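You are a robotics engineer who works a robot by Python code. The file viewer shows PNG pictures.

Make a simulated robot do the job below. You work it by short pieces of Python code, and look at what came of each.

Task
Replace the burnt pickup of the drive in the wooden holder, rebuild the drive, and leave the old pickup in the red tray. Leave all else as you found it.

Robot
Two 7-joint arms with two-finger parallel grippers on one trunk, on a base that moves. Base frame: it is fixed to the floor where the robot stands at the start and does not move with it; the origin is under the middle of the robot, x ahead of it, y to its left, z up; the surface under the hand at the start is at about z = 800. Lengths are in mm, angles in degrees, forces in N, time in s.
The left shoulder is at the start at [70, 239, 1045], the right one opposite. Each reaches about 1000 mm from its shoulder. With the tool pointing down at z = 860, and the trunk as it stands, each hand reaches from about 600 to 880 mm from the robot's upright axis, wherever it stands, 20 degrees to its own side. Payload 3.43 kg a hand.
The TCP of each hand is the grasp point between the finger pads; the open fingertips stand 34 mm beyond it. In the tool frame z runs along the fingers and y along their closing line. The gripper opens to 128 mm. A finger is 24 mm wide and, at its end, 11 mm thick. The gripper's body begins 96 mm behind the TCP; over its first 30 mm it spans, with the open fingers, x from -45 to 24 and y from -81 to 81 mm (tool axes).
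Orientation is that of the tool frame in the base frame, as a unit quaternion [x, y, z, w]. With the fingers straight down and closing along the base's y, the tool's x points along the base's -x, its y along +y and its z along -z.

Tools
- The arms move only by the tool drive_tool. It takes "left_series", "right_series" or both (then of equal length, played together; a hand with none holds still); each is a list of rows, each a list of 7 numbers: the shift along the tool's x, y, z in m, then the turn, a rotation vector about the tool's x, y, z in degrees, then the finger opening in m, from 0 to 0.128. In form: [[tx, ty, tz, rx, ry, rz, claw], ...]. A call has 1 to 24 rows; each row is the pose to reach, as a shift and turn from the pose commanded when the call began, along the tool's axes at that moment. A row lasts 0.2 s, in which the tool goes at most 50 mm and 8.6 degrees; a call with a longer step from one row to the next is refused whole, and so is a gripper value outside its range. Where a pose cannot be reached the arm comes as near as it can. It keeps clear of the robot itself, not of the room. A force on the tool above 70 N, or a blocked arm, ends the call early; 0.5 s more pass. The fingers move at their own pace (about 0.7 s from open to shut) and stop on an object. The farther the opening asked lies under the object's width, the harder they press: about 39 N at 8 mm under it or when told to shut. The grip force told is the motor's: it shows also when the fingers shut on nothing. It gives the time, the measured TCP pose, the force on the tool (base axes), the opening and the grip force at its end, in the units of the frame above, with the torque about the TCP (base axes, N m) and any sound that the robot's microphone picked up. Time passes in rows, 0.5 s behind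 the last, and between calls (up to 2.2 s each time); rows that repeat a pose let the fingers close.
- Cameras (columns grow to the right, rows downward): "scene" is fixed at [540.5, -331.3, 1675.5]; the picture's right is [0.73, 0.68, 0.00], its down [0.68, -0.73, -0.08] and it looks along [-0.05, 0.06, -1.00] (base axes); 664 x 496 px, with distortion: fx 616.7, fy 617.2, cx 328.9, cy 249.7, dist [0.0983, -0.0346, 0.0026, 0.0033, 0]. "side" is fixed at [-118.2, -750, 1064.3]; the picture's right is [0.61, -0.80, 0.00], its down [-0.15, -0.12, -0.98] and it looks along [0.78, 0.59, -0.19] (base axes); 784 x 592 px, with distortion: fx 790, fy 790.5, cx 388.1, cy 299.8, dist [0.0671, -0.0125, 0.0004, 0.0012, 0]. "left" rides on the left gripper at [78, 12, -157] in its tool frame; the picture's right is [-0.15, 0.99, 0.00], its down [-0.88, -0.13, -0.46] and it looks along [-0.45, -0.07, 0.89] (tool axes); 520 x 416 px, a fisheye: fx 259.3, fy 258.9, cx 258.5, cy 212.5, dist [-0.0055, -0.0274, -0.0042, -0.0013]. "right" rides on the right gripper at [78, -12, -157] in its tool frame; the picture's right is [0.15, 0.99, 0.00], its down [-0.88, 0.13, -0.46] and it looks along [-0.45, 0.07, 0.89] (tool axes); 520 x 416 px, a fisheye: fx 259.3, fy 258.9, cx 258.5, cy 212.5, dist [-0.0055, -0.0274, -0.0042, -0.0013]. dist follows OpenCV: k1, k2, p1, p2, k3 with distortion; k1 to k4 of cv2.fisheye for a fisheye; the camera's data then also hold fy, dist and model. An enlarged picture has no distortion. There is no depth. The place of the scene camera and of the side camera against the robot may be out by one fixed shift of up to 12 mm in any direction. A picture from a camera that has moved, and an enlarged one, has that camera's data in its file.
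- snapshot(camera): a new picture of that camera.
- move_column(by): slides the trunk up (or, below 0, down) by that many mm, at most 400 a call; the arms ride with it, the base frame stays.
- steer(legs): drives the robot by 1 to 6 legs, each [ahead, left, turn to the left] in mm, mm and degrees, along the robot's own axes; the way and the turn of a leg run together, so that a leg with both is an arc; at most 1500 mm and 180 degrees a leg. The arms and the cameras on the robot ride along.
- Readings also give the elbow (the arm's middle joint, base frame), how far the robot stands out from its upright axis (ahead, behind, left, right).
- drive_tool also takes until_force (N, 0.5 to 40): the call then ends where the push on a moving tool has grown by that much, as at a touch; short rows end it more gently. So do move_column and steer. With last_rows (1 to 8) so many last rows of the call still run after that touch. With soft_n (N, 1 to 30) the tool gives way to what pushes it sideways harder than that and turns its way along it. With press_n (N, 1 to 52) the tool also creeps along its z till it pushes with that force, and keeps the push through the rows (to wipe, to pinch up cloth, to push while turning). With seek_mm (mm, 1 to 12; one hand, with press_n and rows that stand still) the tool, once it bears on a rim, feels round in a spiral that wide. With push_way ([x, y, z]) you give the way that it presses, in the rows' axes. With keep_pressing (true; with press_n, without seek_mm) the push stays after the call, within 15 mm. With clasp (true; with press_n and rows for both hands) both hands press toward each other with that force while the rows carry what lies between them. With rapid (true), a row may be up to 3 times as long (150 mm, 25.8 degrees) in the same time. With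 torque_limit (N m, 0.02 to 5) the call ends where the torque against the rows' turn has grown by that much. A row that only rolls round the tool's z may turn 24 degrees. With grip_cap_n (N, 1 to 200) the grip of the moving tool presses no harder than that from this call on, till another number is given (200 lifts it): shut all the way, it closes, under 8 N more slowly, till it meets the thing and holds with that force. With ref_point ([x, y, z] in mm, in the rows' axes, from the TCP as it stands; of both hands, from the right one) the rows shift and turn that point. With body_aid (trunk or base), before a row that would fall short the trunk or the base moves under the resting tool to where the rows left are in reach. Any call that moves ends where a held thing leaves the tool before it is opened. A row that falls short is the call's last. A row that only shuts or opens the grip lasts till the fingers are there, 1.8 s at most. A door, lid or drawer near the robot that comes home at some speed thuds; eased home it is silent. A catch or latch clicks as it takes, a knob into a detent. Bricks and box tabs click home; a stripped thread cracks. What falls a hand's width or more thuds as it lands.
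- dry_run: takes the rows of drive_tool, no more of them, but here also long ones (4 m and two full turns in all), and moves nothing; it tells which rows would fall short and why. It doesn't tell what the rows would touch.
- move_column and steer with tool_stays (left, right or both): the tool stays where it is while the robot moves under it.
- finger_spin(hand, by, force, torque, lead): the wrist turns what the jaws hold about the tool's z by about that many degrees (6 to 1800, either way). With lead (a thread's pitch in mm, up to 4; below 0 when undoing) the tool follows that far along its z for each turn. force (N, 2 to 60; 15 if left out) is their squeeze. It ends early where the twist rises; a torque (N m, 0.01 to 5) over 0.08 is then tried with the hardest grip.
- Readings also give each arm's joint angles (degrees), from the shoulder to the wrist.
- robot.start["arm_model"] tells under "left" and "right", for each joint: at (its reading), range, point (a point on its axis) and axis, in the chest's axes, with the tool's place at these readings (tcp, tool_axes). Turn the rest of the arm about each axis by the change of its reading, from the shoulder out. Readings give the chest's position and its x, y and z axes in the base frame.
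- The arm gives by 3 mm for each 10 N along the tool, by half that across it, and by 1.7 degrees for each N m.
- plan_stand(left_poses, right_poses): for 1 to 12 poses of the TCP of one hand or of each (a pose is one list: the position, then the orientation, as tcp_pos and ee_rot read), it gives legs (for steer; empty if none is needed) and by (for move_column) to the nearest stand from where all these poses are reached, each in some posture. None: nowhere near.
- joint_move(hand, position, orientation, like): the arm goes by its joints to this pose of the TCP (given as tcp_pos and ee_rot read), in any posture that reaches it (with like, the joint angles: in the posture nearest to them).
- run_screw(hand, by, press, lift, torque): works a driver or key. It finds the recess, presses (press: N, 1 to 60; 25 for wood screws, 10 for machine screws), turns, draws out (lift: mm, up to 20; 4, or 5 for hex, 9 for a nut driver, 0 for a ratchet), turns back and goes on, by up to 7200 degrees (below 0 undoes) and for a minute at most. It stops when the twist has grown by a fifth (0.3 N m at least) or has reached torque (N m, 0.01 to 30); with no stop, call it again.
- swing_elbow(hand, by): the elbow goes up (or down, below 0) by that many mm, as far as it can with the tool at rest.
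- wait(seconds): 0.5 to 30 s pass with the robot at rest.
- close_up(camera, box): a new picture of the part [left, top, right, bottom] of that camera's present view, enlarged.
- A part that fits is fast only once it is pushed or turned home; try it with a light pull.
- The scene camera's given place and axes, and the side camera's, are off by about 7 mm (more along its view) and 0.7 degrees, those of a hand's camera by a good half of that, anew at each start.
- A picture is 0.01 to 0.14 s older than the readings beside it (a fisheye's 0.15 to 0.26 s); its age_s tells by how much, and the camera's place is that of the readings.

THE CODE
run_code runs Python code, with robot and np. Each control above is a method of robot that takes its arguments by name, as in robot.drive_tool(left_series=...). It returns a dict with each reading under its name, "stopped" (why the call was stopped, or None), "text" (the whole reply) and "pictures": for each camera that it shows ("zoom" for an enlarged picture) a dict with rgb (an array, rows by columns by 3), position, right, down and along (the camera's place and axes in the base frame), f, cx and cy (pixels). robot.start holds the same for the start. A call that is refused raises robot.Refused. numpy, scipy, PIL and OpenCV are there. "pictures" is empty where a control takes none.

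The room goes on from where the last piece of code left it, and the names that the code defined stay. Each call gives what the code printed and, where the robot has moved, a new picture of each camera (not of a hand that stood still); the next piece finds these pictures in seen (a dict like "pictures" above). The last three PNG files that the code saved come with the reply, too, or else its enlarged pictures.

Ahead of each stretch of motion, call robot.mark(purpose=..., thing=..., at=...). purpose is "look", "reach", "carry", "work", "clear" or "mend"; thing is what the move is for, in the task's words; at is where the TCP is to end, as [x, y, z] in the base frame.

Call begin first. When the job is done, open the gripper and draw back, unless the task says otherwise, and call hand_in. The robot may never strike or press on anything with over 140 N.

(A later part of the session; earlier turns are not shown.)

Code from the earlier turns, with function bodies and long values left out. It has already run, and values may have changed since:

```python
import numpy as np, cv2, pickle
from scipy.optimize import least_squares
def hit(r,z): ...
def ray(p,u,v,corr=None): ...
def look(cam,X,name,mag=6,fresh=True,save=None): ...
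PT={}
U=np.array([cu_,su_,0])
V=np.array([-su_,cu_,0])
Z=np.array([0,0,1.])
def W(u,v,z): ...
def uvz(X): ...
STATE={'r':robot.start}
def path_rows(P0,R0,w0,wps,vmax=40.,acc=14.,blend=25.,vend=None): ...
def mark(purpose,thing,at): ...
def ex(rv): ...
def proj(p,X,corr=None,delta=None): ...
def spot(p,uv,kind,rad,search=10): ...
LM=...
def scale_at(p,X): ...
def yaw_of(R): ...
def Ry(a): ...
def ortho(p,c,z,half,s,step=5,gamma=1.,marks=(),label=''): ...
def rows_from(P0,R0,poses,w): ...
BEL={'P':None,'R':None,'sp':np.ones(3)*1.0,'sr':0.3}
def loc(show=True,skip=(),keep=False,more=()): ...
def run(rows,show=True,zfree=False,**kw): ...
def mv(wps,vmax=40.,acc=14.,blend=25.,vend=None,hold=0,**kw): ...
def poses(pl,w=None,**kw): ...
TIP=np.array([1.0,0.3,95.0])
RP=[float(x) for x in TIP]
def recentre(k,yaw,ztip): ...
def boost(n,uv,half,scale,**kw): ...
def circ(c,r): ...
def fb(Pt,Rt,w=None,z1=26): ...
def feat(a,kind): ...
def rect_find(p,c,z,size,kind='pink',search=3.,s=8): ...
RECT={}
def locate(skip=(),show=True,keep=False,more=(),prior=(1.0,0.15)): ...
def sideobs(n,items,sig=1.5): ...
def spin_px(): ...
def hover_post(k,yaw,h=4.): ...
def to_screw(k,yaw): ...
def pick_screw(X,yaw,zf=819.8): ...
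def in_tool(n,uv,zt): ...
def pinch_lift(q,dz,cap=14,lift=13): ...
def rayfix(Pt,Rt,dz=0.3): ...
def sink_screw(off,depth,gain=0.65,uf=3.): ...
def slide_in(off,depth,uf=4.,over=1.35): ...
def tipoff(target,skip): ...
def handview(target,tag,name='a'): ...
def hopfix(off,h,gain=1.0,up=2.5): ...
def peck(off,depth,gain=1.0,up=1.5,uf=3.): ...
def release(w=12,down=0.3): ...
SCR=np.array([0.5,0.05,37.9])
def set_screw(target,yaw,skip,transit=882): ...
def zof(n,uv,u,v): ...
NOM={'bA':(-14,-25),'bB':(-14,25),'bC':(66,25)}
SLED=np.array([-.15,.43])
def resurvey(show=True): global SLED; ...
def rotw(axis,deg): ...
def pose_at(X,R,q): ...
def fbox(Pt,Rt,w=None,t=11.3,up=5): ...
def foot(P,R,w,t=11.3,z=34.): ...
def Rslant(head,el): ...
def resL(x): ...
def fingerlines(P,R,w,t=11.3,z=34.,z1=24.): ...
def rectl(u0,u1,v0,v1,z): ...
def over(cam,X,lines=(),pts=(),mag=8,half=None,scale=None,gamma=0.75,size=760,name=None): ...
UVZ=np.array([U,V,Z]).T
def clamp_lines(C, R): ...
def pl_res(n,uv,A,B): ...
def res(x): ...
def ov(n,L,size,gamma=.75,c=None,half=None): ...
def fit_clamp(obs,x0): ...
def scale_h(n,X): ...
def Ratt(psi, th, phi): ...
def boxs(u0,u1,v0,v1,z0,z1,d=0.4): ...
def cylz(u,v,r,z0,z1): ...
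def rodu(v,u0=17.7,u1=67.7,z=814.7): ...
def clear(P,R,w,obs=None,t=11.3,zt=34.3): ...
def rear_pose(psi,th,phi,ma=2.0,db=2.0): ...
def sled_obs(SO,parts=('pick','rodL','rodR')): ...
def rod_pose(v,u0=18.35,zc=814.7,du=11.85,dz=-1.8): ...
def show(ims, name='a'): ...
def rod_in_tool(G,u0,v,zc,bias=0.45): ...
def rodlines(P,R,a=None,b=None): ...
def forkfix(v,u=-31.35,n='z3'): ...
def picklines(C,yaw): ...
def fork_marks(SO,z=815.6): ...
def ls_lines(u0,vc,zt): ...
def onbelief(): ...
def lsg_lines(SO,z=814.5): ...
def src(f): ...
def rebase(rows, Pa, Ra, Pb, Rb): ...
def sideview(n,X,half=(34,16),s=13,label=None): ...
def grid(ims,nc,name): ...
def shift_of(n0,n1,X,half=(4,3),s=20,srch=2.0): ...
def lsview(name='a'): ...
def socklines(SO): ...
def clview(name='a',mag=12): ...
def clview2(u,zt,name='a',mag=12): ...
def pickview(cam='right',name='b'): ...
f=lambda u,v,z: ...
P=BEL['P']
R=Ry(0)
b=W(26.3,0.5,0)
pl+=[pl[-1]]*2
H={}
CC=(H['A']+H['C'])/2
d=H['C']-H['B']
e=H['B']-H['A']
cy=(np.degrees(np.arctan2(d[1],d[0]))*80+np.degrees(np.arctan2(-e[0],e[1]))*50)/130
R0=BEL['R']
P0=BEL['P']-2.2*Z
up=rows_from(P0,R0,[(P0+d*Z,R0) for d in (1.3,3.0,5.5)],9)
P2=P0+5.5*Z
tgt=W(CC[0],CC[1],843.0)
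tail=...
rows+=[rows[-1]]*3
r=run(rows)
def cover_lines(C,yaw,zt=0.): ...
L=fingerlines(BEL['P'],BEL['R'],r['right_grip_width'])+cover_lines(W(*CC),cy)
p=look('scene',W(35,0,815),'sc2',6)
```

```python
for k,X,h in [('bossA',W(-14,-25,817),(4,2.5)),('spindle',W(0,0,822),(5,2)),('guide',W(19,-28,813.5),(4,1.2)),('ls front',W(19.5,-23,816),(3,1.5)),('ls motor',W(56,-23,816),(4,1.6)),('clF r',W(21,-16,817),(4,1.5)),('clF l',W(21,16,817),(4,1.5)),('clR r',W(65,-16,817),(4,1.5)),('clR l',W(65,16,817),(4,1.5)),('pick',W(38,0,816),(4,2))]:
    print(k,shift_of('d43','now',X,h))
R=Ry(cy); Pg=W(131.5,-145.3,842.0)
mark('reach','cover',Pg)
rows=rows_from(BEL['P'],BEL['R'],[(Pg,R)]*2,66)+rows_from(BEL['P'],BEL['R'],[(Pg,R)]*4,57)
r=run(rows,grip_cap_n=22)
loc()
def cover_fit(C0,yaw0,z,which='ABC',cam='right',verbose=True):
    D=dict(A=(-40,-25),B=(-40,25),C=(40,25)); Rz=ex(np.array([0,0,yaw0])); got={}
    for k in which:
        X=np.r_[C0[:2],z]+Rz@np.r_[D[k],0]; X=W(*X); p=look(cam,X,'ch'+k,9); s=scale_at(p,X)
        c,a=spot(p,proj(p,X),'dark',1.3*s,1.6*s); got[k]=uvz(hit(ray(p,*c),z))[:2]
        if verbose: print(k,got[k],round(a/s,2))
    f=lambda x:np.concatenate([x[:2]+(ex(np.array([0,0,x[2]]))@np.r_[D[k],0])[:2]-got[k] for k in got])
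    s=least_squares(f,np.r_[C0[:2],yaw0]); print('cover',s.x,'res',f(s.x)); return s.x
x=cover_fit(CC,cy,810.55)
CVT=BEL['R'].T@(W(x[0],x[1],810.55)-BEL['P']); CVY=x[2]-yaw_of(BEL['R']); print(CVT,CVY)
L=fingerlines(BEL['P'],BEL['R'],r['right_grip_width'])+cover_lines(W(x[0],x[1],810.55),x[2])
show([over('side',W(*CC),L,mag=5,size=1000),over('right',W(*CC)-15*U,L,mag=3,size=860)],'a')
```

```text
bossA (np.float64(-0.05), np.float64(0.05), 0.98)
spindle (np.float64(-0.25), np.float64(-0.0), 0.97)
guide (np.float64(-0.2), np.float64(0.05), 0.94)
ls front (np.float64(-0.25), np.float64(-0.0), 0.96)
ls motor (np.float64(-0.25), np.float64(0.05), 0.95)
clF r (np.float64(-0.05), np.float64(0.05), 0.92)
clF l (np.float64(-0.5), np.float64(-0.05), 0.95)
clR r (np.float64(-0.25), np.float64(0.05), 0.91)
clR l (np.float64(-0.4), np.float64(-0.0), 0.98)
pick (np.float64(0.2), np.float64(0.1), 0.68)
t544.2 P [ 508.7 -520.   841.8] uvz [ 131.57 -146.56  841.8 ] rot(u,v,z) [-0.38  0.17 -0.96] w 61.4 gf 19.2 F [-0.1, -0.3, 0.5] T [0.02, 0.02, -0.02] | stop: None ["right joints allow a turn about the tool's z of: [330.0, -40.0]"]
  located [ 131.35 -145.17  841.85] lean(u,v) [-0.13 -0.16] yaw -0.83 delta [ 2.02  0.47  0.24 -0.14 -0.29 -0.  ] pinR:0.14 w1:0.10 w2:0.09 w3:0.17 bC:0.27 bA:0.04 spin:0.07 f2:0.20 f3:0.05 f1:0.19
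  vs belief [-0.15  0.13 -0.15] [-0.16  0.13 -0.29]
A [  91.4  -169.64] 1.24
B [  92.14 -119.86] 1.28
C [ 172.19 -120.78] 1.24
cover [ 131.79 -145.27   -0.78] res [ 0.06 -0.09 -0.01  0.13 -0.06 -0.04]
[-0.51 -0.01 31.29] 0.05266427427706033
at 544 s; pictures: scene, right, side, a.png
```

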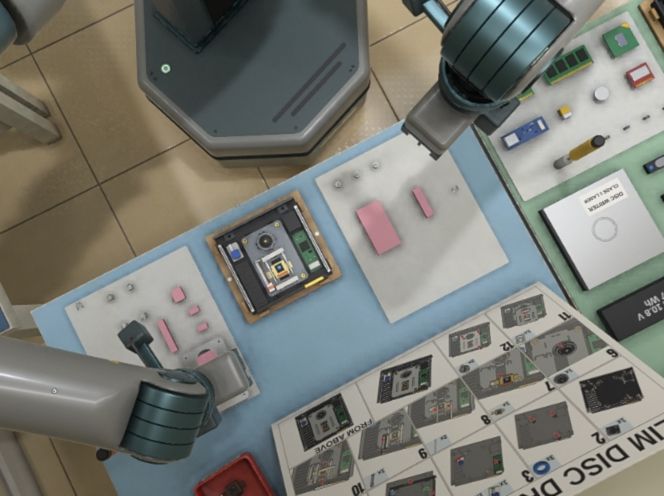

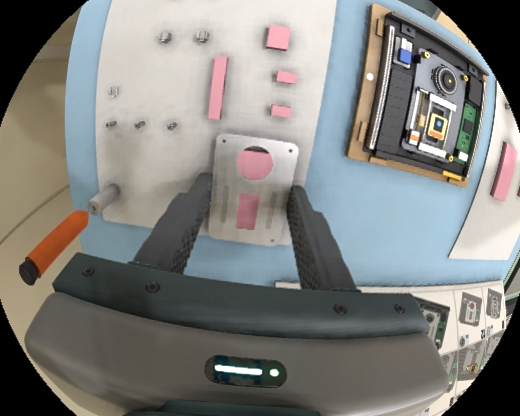

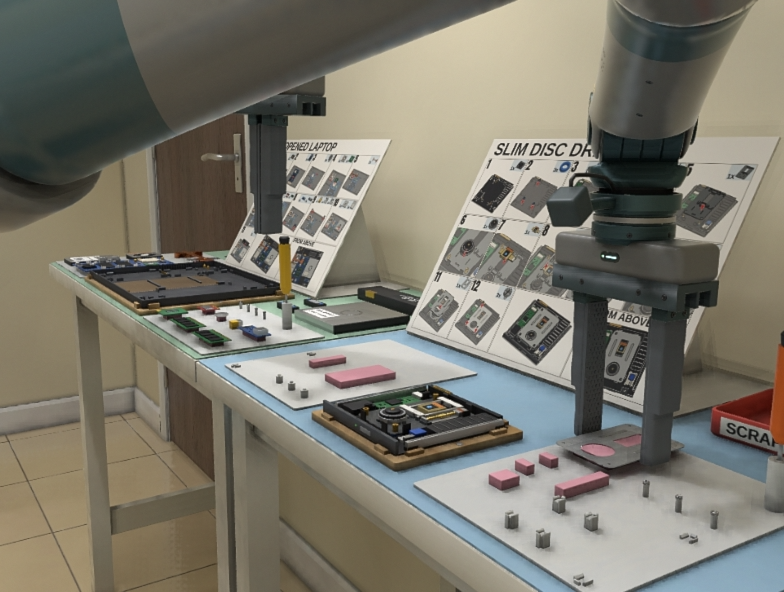

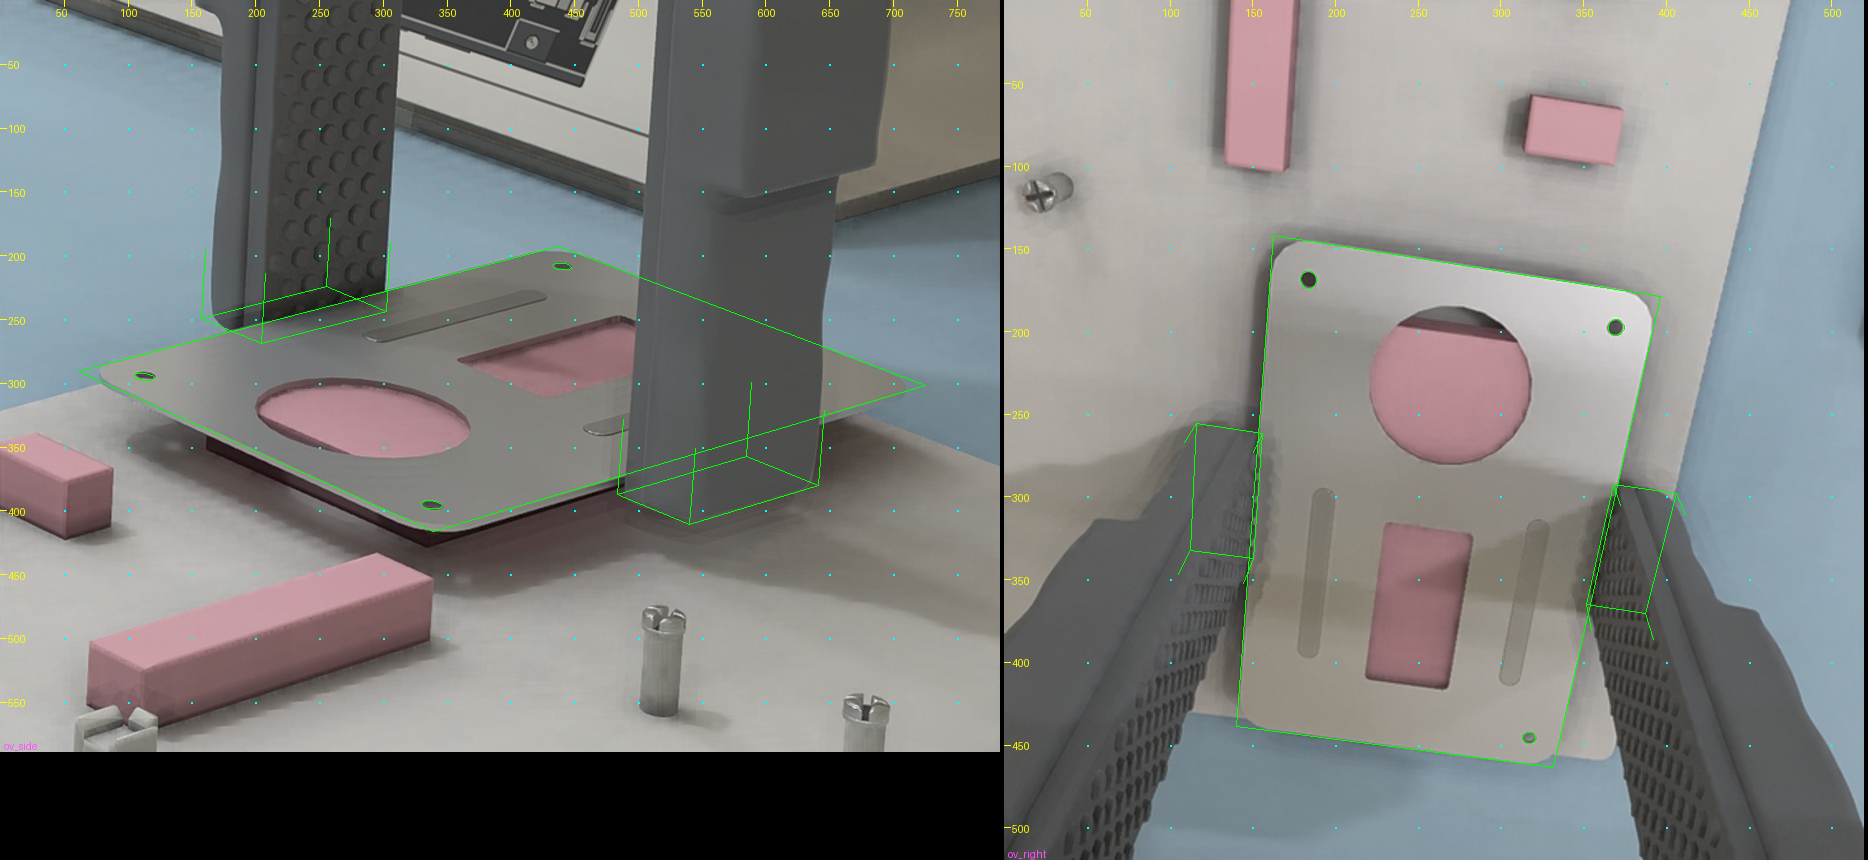

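```python
b={k:uvz(PT[k]) for k in('bA','bB','bC')}; DC=(b['bA']+b['bC'])/2; d=b['bC']-b['bB']; e=b['bB']-b['bA']
dy=(np.degrees(np.arctan2(d[1],d[0]))*80+np.degrees(np.arctan2(-e[0],e[1]))*50)/130; print(b,DC,dy)
Rg=BEL['R'].copy(); dyaw=dy-x[2]
R=ex(np.array([0,0,dyaw]))@Rg   # the cover lay flat, so keep the lean
Tv=W(DC[0],DC[1],818.5)-R@CVT; print(uvz(Tv))
mark('carry','cover',Tv)
r=mv([(BEL['P']+30*Z,None,57),(Tv+24*Z,R,57),(Tv+4.3*Z,R,57)],vmax=30,acc=8,blend=16,vend=3,hold=3)
NB=('bA','bB','bC')
loc(skip=NB)
def cvview(name='a'):
    C=BEL['P']+BEL['R']@CVT; y=yaw_of(BEL['R'])+CVY; print('cover centre',uvz(C),'yaw',y,'target',DC,dy)
    L=cover_lines(C,y)
    show([over('side',W(26,0,819),L,mag=5,size=1000),over('right',W(10,0,819),L,mag=3,size=860)],name)
    return uvz(C),y
c,y=cvview(); cover_fit(c,y,c[2])
```

```text
{'bA': array([-14.22, -24.56, 817.62]), 'bB': array([-14.29,  25.34, 817.62]), 'bC': array([ 65.62,  25.37, 817.62])} [ 25.7    0.41 817.62] 0.04470129024009677
[ 25.26   0.5  849.8 ]
t547.3 P [ 457.2 -346.   854.3] uvz [ 23.33  -0.91 854.3 ] rot(u,v,z) [-0.05 -0.36 -0.04] w 61.4 gf 18.7 F [-0.4, 0.0, 0.3] T [0.0, -0.01, 0.01] | stop: None ["right joints allow a turn about the tool's z of: [290.0, -70.0]"]
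  located [ 24.22  -0.18 853.7 ] lean(u,v) [ 0.08 -0.13] yaw 0.12 delta [ 0.16  0.12 -0.64  0.01  0.06  0.05] pinR:0.05 pinL:0.01 spin:0.06 f2:0.08 f3:0.04 f1:0.06
  vs belief [-1.04 -0.68 -0.39] [ 0.02 -0.2   0.13]
cover centre [ 24.77  -0.26 822.41] yaw 0.177656054070597 target [ 25.7    0.41 817.62] 0.04470129024009677
A [-15.14 -25.33] 1.3
B [-15.28  24.51] 1.29
C [64.9  24.97] 1.28
cover [24.86 -0.23  0.21] res [ 0.09 -0.05  0.04  0.11 -0.14 -0.06]
at 547 s; pictures: scene, right, side, a.png
```

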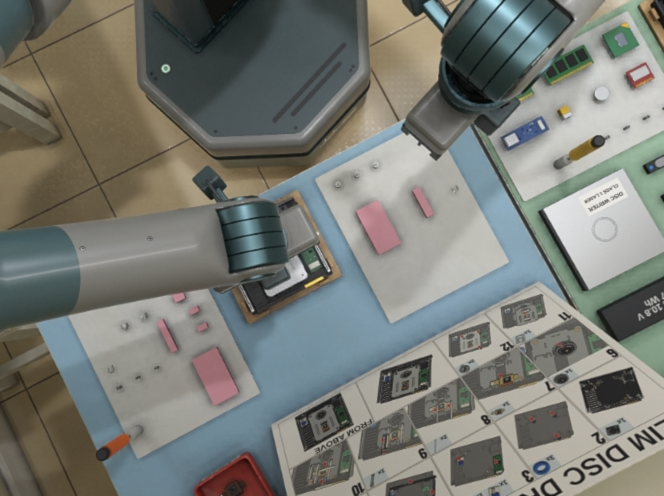

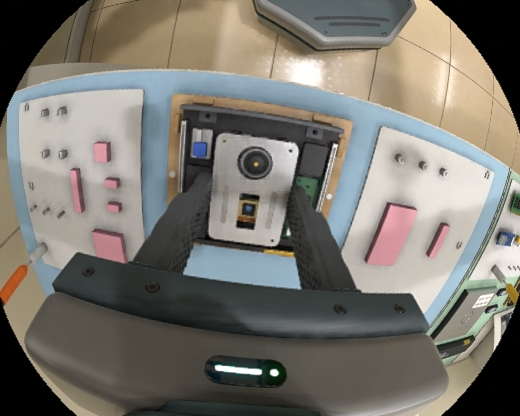

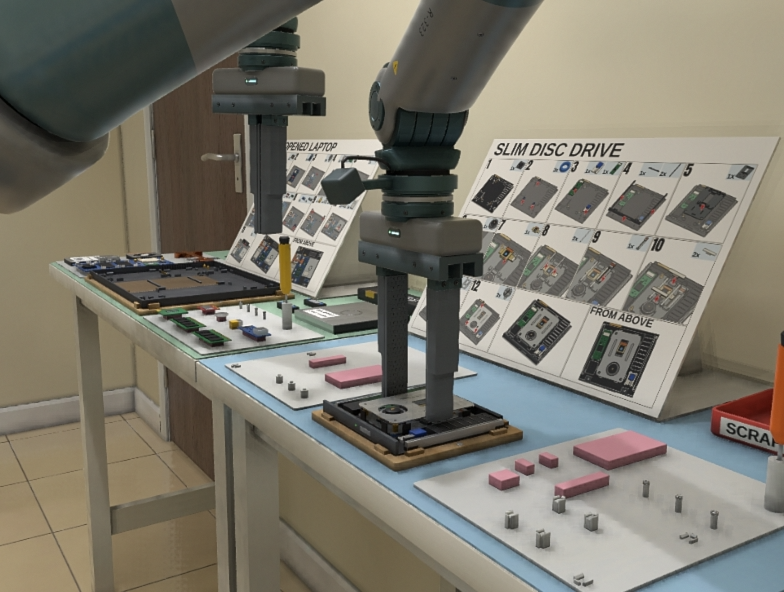

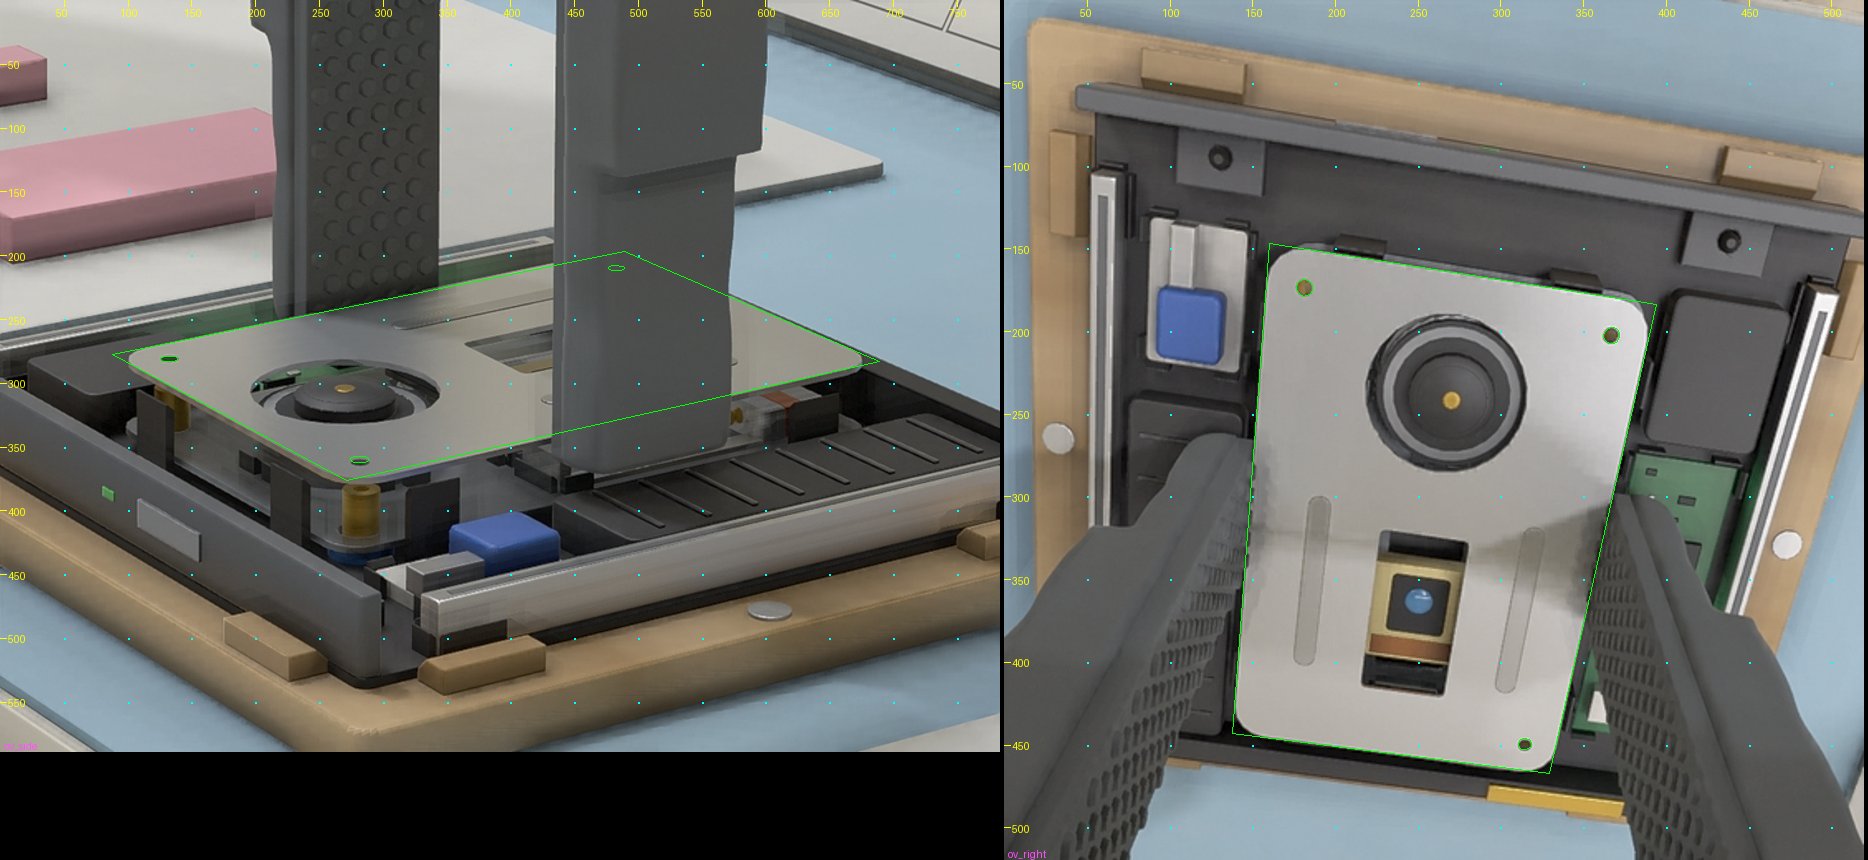

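```python
R=ex(np.array([0,0,-0.12]))@BEL['R']; f=lambda z:(W(DC[0]-0.05,DC[1]-0.03,z)-R@CVT,R)
r=poses([f(822.0),f(821.2),f(820.3),f(819.5),f(818.9),f(818.4),f(818.3),f(818.3)],until_force=3)
loc(skip=NB); c,y=cvview(); cover_fit(c,y,max(c[2],818.5))
```

```text
t549.1 P [ 459.4 -345.1  850.3] uvz [ 25.08   0.69 850.3 ] rot(u,v,z) [-0.05 -0.36 -0.04] w 61.4 gf 18.8 F [-0.5, -0.1, 1.7] T [0.0, 0.01, -0.05] | stop: None ["right joints allow a turn about the tool's z of: [290.0, -70.0]"]
  located [ 25.85  -0.07 850.41] lean(u,v) [ 0.21 -0.2 ] yaw 0.10 delta [ 1.5   0.03 -0.41  0.09 -0.05  0.05] pinR:0.11 pinL:0.07 spin:0.56 f2:0.13 f3:0.07 f1:0.10
  vs belief [ 0.75 -0.53  0.81] [-0.07 -0.13  0.1 ]
cover centre [ 26.47  -0.19 819.11] yaw 0.15614556313757685 target [ 25.7    0.41 817.62] 0.04470129024009677
A [-13.44 -25.23] 1.3
B [-13.65  24.7 ] 1.2
C [66.67 25.07] 1.29
cover [26.55 -0.11  0.19] res [ 0.07 -0.01  0.12  0.06 -0.2  -0.05]
at 549 s; pictures: scene, right, side, a.png
```

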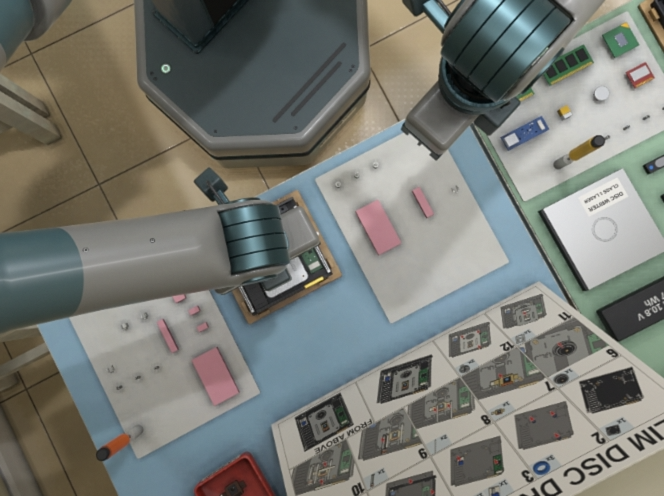

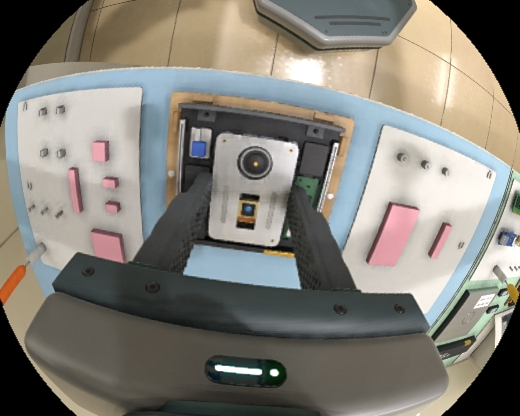

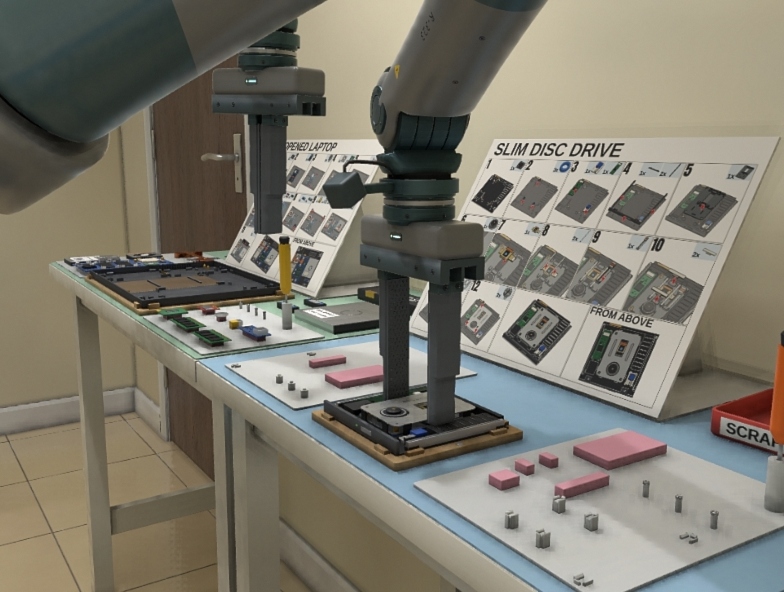

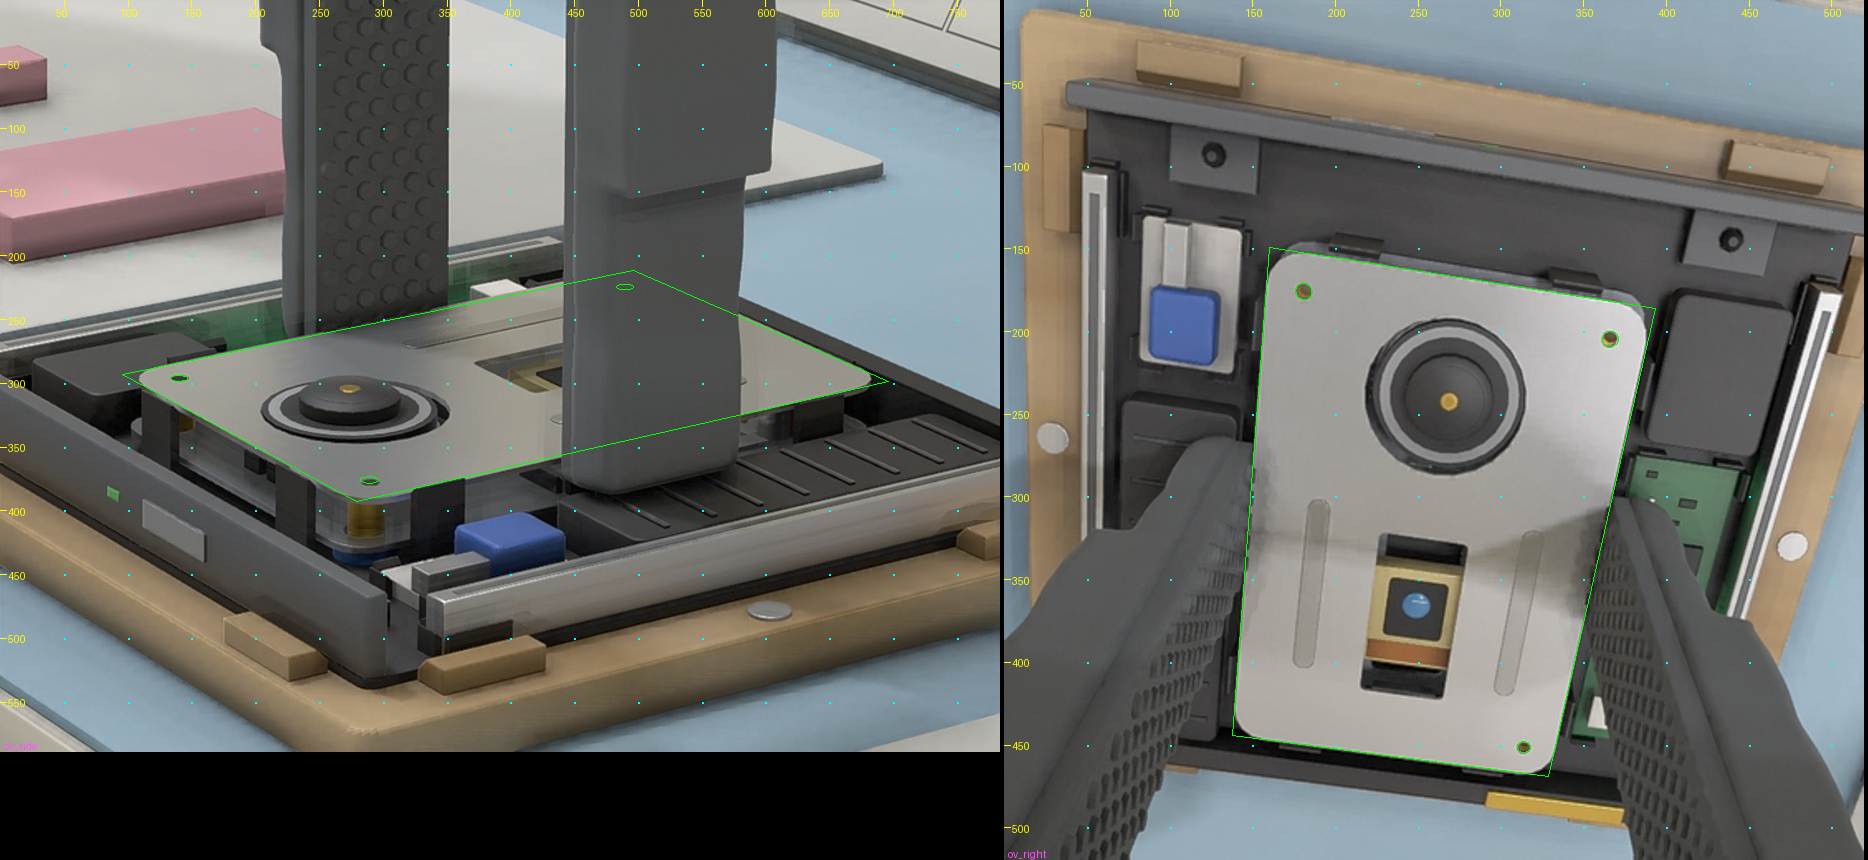

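```python
import dis
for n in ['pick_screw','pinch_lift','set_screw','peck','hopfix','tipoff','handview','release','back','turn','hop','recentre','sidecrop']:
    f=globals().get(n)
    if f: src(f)
print(SCR,TIP,RP if 'RP' in globals() else None,{k:uvz(PT[k]) for k in ('p1','p2','p3','hole')})
ims=[]
for k in ('p1','p2','p3'):
    X=PT[k]+2*Z
    ims.append(ortho(look('scene',X,'ps'+k,10),uvz(X)[:2],813.8,(5,5),40,step=1,marks=[uvz(X)[:2]]))
show(ims,'a')
show([sideview(look('side',PT[k]+1*Z,'pd'+k,12),PT[k]+1*Z,(6,6),45) for k in ('p1','p2','p3')],'b')
```

```text
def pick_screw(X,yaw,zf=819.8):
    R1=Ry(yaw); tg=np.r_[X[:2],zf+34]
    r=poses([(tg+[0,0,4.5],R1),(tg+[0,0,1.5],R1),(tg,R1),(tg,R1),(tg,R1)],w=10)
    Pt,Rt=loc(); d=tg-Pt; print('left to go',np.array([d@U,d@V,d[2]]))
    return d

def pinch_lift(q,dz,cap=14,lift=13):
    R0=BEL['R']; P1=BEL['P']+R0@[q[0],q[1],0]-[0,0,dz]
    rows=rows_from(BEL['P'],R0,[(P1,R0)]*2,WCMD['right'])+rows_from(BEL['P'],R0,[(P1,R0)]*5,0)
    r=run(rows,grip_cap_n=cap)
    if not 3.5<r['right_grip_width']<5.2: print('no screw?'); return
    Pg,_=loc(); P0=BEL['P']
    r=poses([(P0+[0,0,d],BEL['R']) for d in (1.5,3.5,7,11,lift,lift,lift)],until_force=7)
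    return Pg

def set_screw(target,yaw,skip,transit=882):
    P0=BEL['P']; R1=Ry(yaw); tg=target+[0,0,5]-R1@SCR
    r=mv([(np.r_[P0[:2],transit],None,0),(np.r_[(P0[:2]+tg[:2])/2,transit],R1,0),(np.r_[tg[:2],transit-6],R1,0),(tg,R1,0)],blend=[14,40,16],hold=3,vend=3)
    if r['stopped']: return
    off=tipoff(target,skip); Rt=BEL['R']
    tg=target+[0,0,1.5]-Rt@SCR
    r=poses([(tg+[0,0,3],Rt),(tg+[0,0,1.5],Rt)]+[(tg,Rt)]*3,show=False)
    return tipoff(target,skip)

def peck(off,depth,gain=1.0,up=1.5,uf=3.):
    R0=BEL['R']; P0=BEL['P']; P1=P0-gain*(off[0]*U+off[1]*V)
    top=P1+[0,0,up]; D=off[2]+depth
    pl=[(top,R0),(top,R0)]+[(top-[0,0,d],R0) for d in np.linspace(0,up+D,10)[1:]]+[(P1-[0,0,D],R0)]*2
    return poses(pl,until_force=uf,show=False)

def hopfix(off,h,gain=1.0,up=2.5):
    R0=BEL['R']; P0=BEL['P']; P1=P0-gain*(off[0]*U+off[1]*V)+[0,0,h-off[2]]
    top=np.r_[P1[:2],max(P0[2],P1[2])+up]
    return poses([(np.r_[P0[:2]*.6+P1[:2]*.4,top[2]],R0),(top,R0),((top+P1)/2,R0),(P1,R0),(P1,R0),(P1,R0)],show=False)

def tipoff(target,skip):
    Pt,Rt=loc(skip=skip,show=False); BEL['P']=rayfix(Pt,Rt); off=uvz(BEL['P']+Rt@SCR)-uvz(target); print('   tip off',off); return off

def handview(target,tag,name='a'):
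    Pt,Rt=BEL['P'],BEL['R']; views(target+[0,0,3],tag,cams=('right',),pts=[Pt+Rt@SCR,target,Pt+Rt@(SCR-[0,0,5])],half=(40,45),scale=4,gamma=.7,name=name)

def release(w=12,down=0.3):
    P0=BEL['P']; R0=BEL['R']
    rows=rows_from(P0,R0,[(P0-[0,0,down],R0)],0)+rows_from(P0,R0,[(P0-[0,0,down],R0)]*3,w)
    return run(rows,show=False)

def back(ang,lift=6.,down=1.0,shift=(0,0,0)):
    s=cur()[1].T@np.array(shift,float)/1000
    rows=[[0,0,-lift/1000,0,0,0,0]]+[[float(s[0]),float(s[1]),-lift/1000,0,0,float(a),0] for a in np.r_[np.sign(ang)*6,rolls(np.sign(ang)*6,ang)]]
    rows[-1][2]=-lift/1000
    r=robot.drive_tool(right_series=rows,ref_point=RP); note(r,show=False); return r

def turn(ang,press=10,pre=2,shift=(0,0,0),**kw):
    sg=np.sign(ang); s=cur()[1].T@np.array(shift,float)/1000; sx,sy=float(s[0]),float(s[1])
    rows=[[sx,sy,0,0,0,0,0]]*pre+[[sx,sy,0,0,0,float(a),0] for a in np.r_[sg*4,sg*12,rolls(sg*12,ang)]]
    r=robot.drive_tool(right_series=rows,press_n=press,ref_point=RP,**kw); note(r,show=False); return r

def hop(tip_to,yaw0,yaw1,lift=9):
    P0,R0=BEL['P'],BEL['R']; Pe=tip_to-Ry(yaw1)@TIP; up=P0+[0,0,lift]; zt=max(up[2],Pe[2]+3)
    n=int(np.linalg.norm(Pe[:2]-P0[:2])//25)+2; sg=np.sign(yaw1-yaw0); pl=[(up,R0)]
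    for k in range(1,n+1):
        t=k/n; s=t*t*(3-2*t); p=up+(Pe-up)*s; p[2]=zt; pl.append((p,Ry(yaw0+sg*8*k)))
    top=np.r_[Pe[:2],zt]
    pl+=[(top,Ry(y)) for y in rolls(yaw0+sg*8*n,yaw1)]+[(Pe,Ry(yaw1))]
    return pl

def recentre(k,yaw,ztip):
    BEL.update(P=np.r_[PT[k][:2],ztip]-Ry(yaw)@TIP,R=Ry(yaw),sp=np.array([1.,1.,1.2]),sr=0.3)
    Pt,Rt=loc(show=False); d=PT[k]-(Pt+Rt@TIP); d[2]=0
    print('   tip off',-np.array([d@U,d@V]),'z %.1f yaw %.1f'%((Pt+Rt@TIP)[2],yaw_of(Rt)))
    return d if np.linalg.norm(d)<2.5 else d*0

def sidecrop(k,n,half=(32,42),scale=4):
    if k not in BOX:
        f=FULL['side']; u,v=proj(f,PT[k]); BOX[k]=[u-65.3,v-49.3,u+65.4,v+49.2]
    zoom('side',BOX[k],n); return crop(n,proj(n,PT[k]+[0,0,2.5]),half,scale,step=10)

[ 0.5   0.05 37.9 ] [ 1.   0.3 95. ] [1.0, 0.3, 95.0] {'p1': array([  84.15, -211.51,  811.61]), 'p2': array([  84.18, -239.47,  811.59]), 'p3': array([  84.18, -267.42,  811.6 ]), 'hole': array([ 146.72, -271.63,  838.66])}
at 549 s; pictures: a.png, b.png
```

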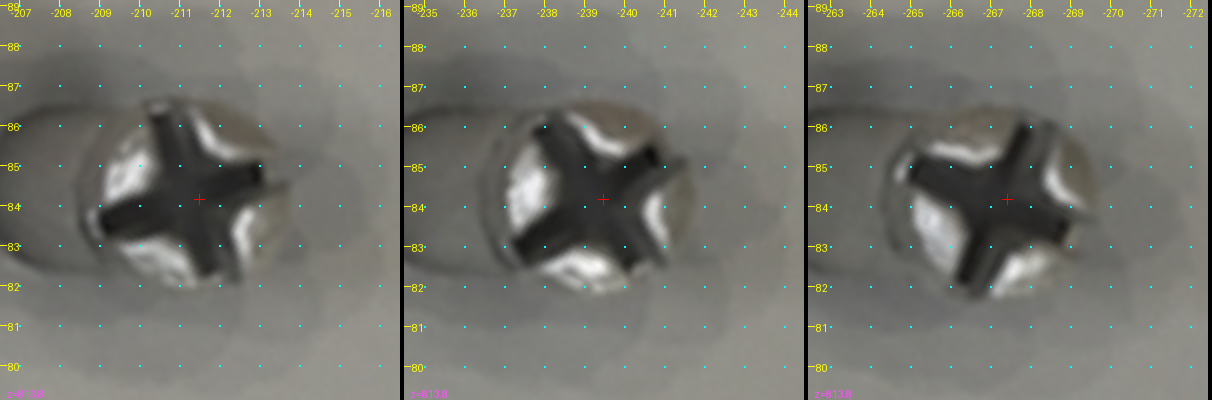

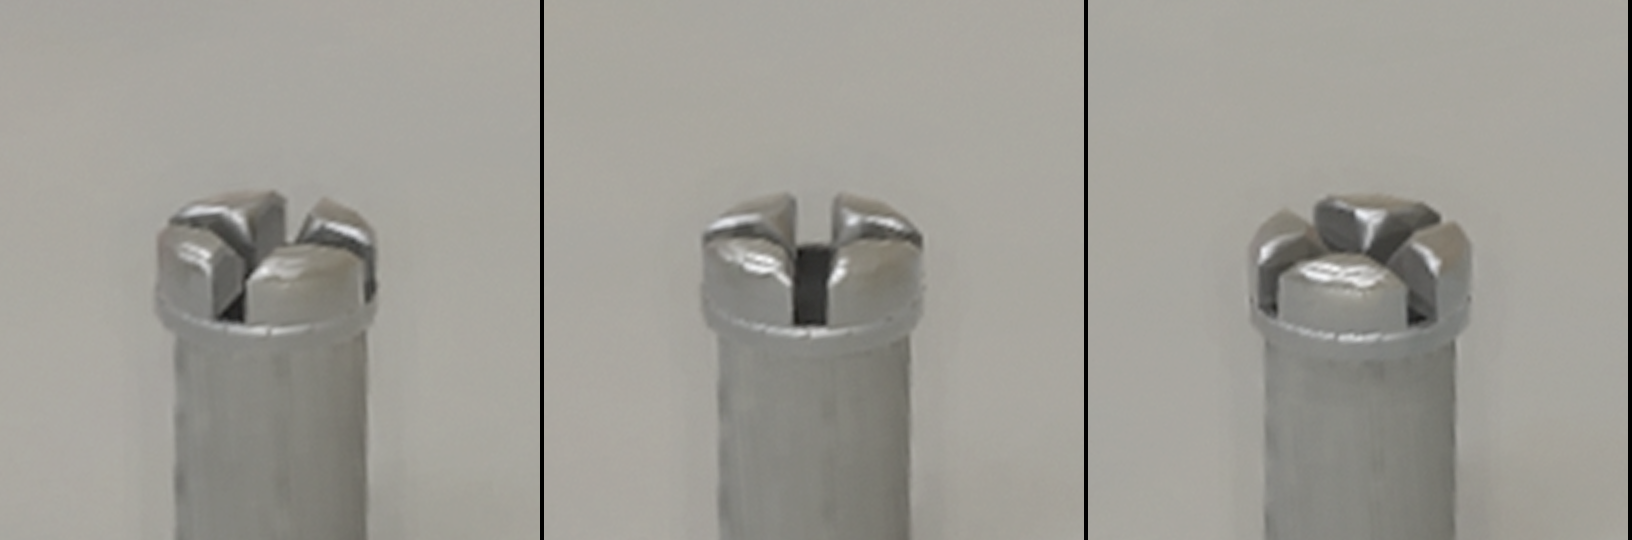

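```python
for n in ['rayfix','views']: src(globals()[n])
R0=BEL['R']; P0=BEL['P']-0.4*Z
rel=rows_from(P0,R0,[(P0,R0)]*3,68)+rows_from(P0,R0,[(P0+2*Z,R0),(P0+7*Z,R0)],68)
P2=P0+7*Z; X=PT['p1']; tgt=np.r_[X[:2],850.5]
tail=path_rows(P2,R0,68,[(P2+16*Z,R0,68),(np.r_[X[:2],872]+6*V,Ry(-5),11),(tgt,Ry(-5),11)],vmax=40,acc=11,blend=16,vend=3)
rows=rel+rebase(tail,P2,R0,P0,R0); print(len(rows)); rows+=[rows[-1]]*3
BEL['P']=P0; BEL['sp']=np.array([.4,.4,.8])
mark('reach','screw',np.r_[X[:2],846])
r=run(rows)
for k in NB: LM.pop(k,None)
resurvey()
print('f4' in PT and uvz(PT['f4']))
RECT['f4']=((70,36),'pink')
loc(show=2)
ims=[]
def holes_scene(keys='ABC',guess=None,showit=True):
    ims=[]
    for k in keys:
        X=PT['h'+k] if 'h'+k in PT else W(*(np.array(NOM['b'+k])+(0.3,0)),818.5)
        p=look('scene',X,'hs'+k,12); s=scale_at(p,X); c,a=spot(p,proj(p,X),'dark',1.1*s,1.5*s); Xn=hit(ray(p,*c),818.2); print(k,uvz(Xn),round(a/s,2))
        PT['h'+k]=np.r_[Xn[:2],818.5]
        ims.append(ortho(p,uvz(X)[:2],818.5,(5,5),40,step=1,marks=[uvz(Xn)[:2]]))
    return ims
show(holes_scene()+[sideview(look('side',W(26,0,818),'now',5),W(26,0,818),(52,22),6.5)],'a')
show([sideview(n,W(26,-5,817),(55,20),8.4) for n in ('t37si','now')],'b')
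```

```text
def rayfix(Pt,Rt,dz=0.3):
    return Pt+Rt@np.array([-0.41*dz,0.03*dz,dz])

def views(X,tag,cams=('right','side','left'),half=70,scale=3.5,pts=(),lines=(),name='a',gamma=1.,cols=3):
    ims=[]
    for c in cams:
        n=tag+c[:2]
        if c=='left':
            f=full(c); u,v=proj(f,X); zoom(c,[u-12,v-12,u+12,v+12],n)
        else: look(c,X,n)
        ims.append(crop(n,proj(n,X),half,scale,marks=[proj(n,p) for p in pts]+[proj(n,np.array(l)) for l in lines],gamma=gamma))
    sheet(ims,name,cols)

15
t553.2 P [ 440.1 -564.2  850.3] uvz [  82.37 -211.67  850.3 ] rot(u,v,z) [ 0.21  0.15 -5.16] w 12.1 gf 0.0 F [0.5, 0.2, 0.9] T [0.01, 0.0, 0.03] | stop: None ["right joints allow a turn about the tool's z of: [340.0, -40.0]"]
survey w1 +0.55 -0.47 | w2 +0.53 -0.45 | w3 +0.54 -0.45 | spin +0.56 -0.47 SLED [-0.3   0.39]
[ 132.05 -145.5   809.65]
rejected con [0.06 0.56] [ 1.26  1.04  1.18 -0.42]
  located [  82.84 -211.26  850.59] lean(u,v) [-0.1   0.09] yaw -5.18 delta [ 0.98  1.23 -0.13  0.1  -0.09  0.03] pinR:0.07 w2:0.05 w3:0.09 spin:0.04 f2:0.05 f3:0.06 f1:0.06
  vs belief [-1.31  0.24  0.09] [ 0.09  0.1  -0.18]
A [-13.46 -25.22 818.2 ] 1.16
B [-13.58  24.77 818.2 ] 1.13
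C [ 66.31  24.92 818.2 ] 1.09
at 553 s; pictures: scene, right, side, a.png, b.png
```

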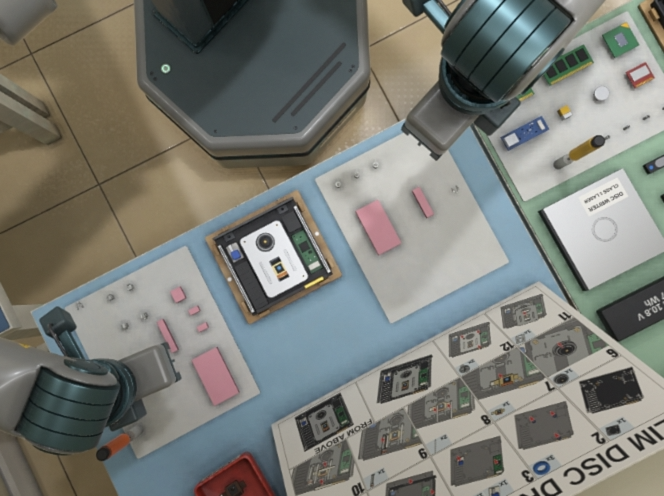

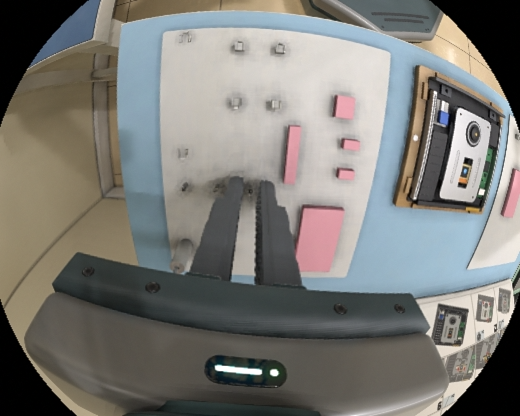

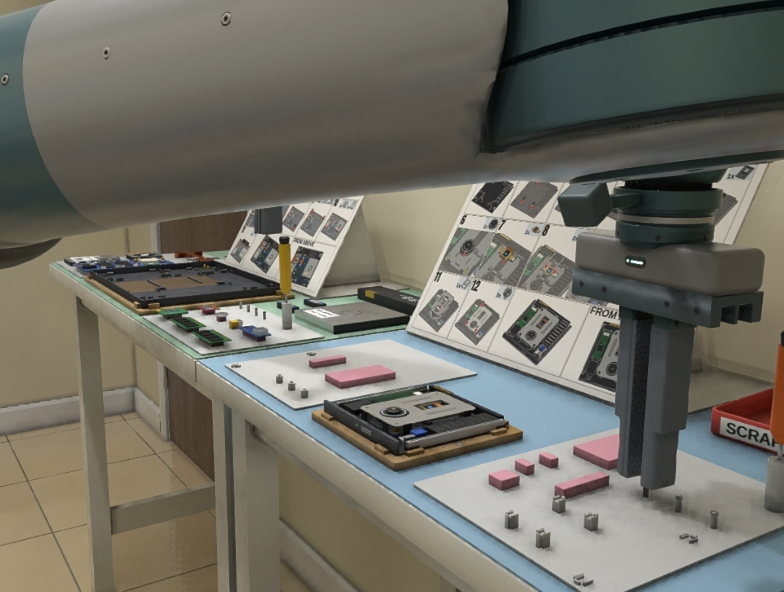

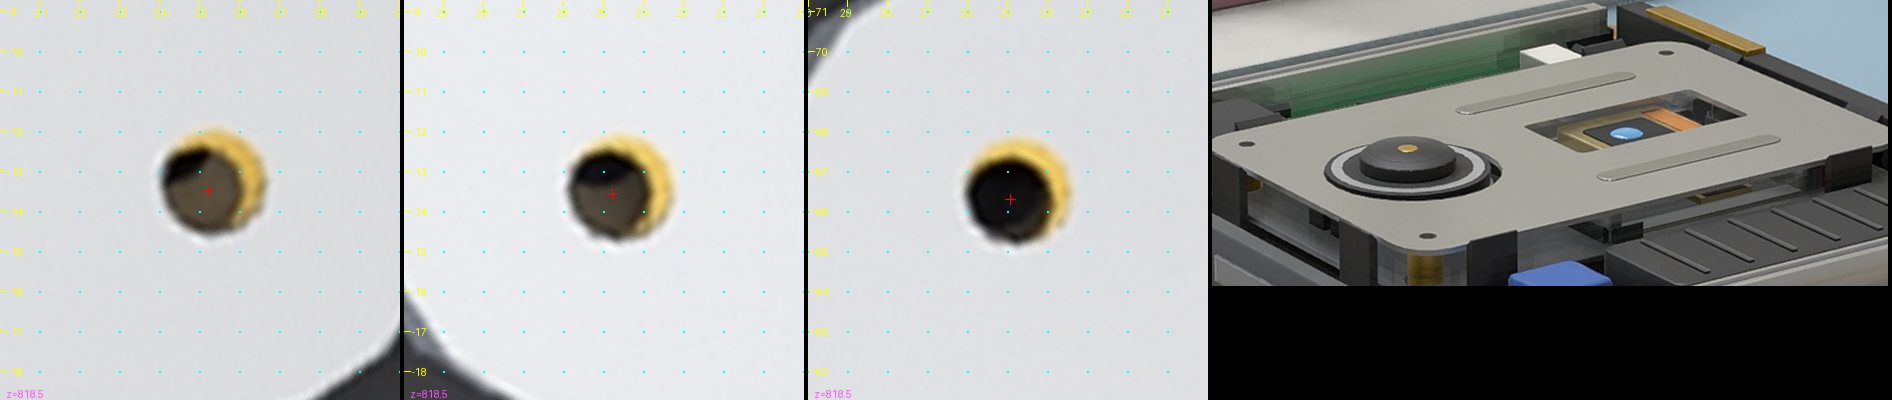

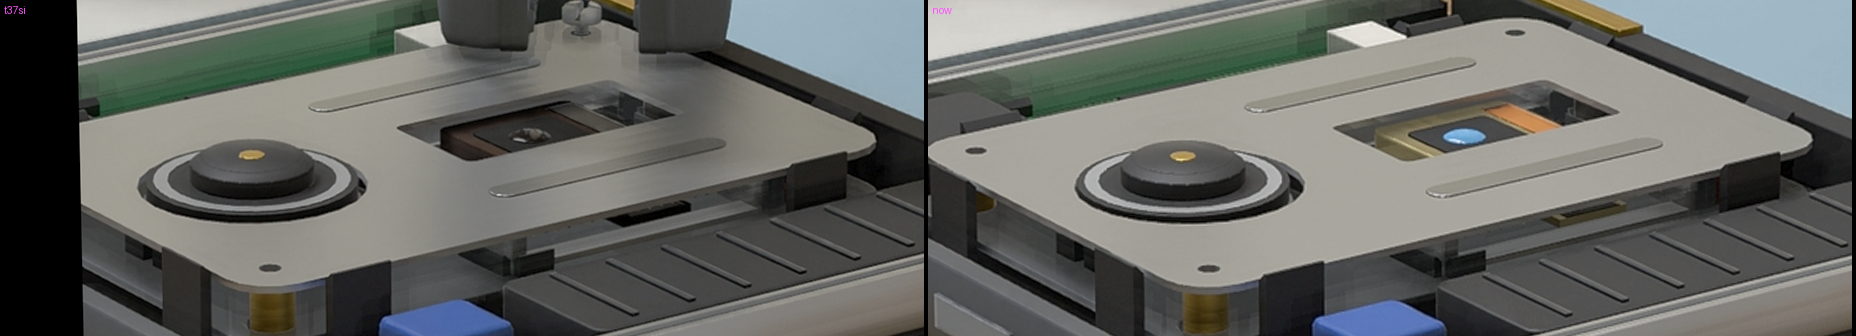

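```python
HB={'A':W(-13.62,-25.05,818.5),'B':W(-13.68,24.85,818.5),'C':W(66.28,24.95,818.5)}   # boss bores
PT['hA'],PT['hB'],PT['hC']=W(-13.25,-25.33,818.5),W(-13.4,24.58,818.5),W(66.5,24.77,818.5)  # cover holes
X=PT['p1']; R=Ry(-5); tg=np.r_[X[:2],846.0]
r=poses([(tg+[0,0,3.3],R),(tg+[0,0,1.3],R),(tg,R),(tg,R),(tg,R)],w=11)
loc()
def postview(X,name='a',scr=None):
    P,Rt=BEL['P'],BEL['R']; L=fingerlines(P,Rt,STATE['r']['right_grip_width']); t=np.linspace(0,2*np.pi,17)
    ring=lambda C,r:[C+r*(np.cos(a)*U+np.sin(a)*V) for a in t]
    L2=[ring(X+1.7*Z,2.5)]
    print('screw in tool',Rt.T@(X-4*Z-P))
    show([over('side',X+3*Z,L+L2,mag=12,size=900),over('right',X+2*Z,L2,mag=9,size=760)],name)
postview(X)
```

```text
t554.2 P [ 443.2 -564.2  846.2] uvz [  85.28 -210.6   846.2 ] rot(u,v,z) [ 0.21  0.15 -5.16] w 12.1 gf 0.1 F [0.4, 0.1, 0.3] T [-0.02, 0.02, 0.0] | stop: None ["right joints allow a turn about the tool's z of: [340.0, -40.0]"]
  located [  85.28 -210.86  846.25] lean(u,v) [-0.06  0.1 ] yaw -5.23 delta [ 1.03  0.23 -1.01  0.14 -0.16  0.06] pinR:0.05 w2:0.00 w3:0.08 f2:0.09 f3:0.04 f1:0.16
  vs belief [1.13 0.65 0.25] [ 0.1   0.06 -0.23]
screw in tool [ 1.02 -0.81 38.64]
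at 554 s; pictures: scene, right, side, a.png
```

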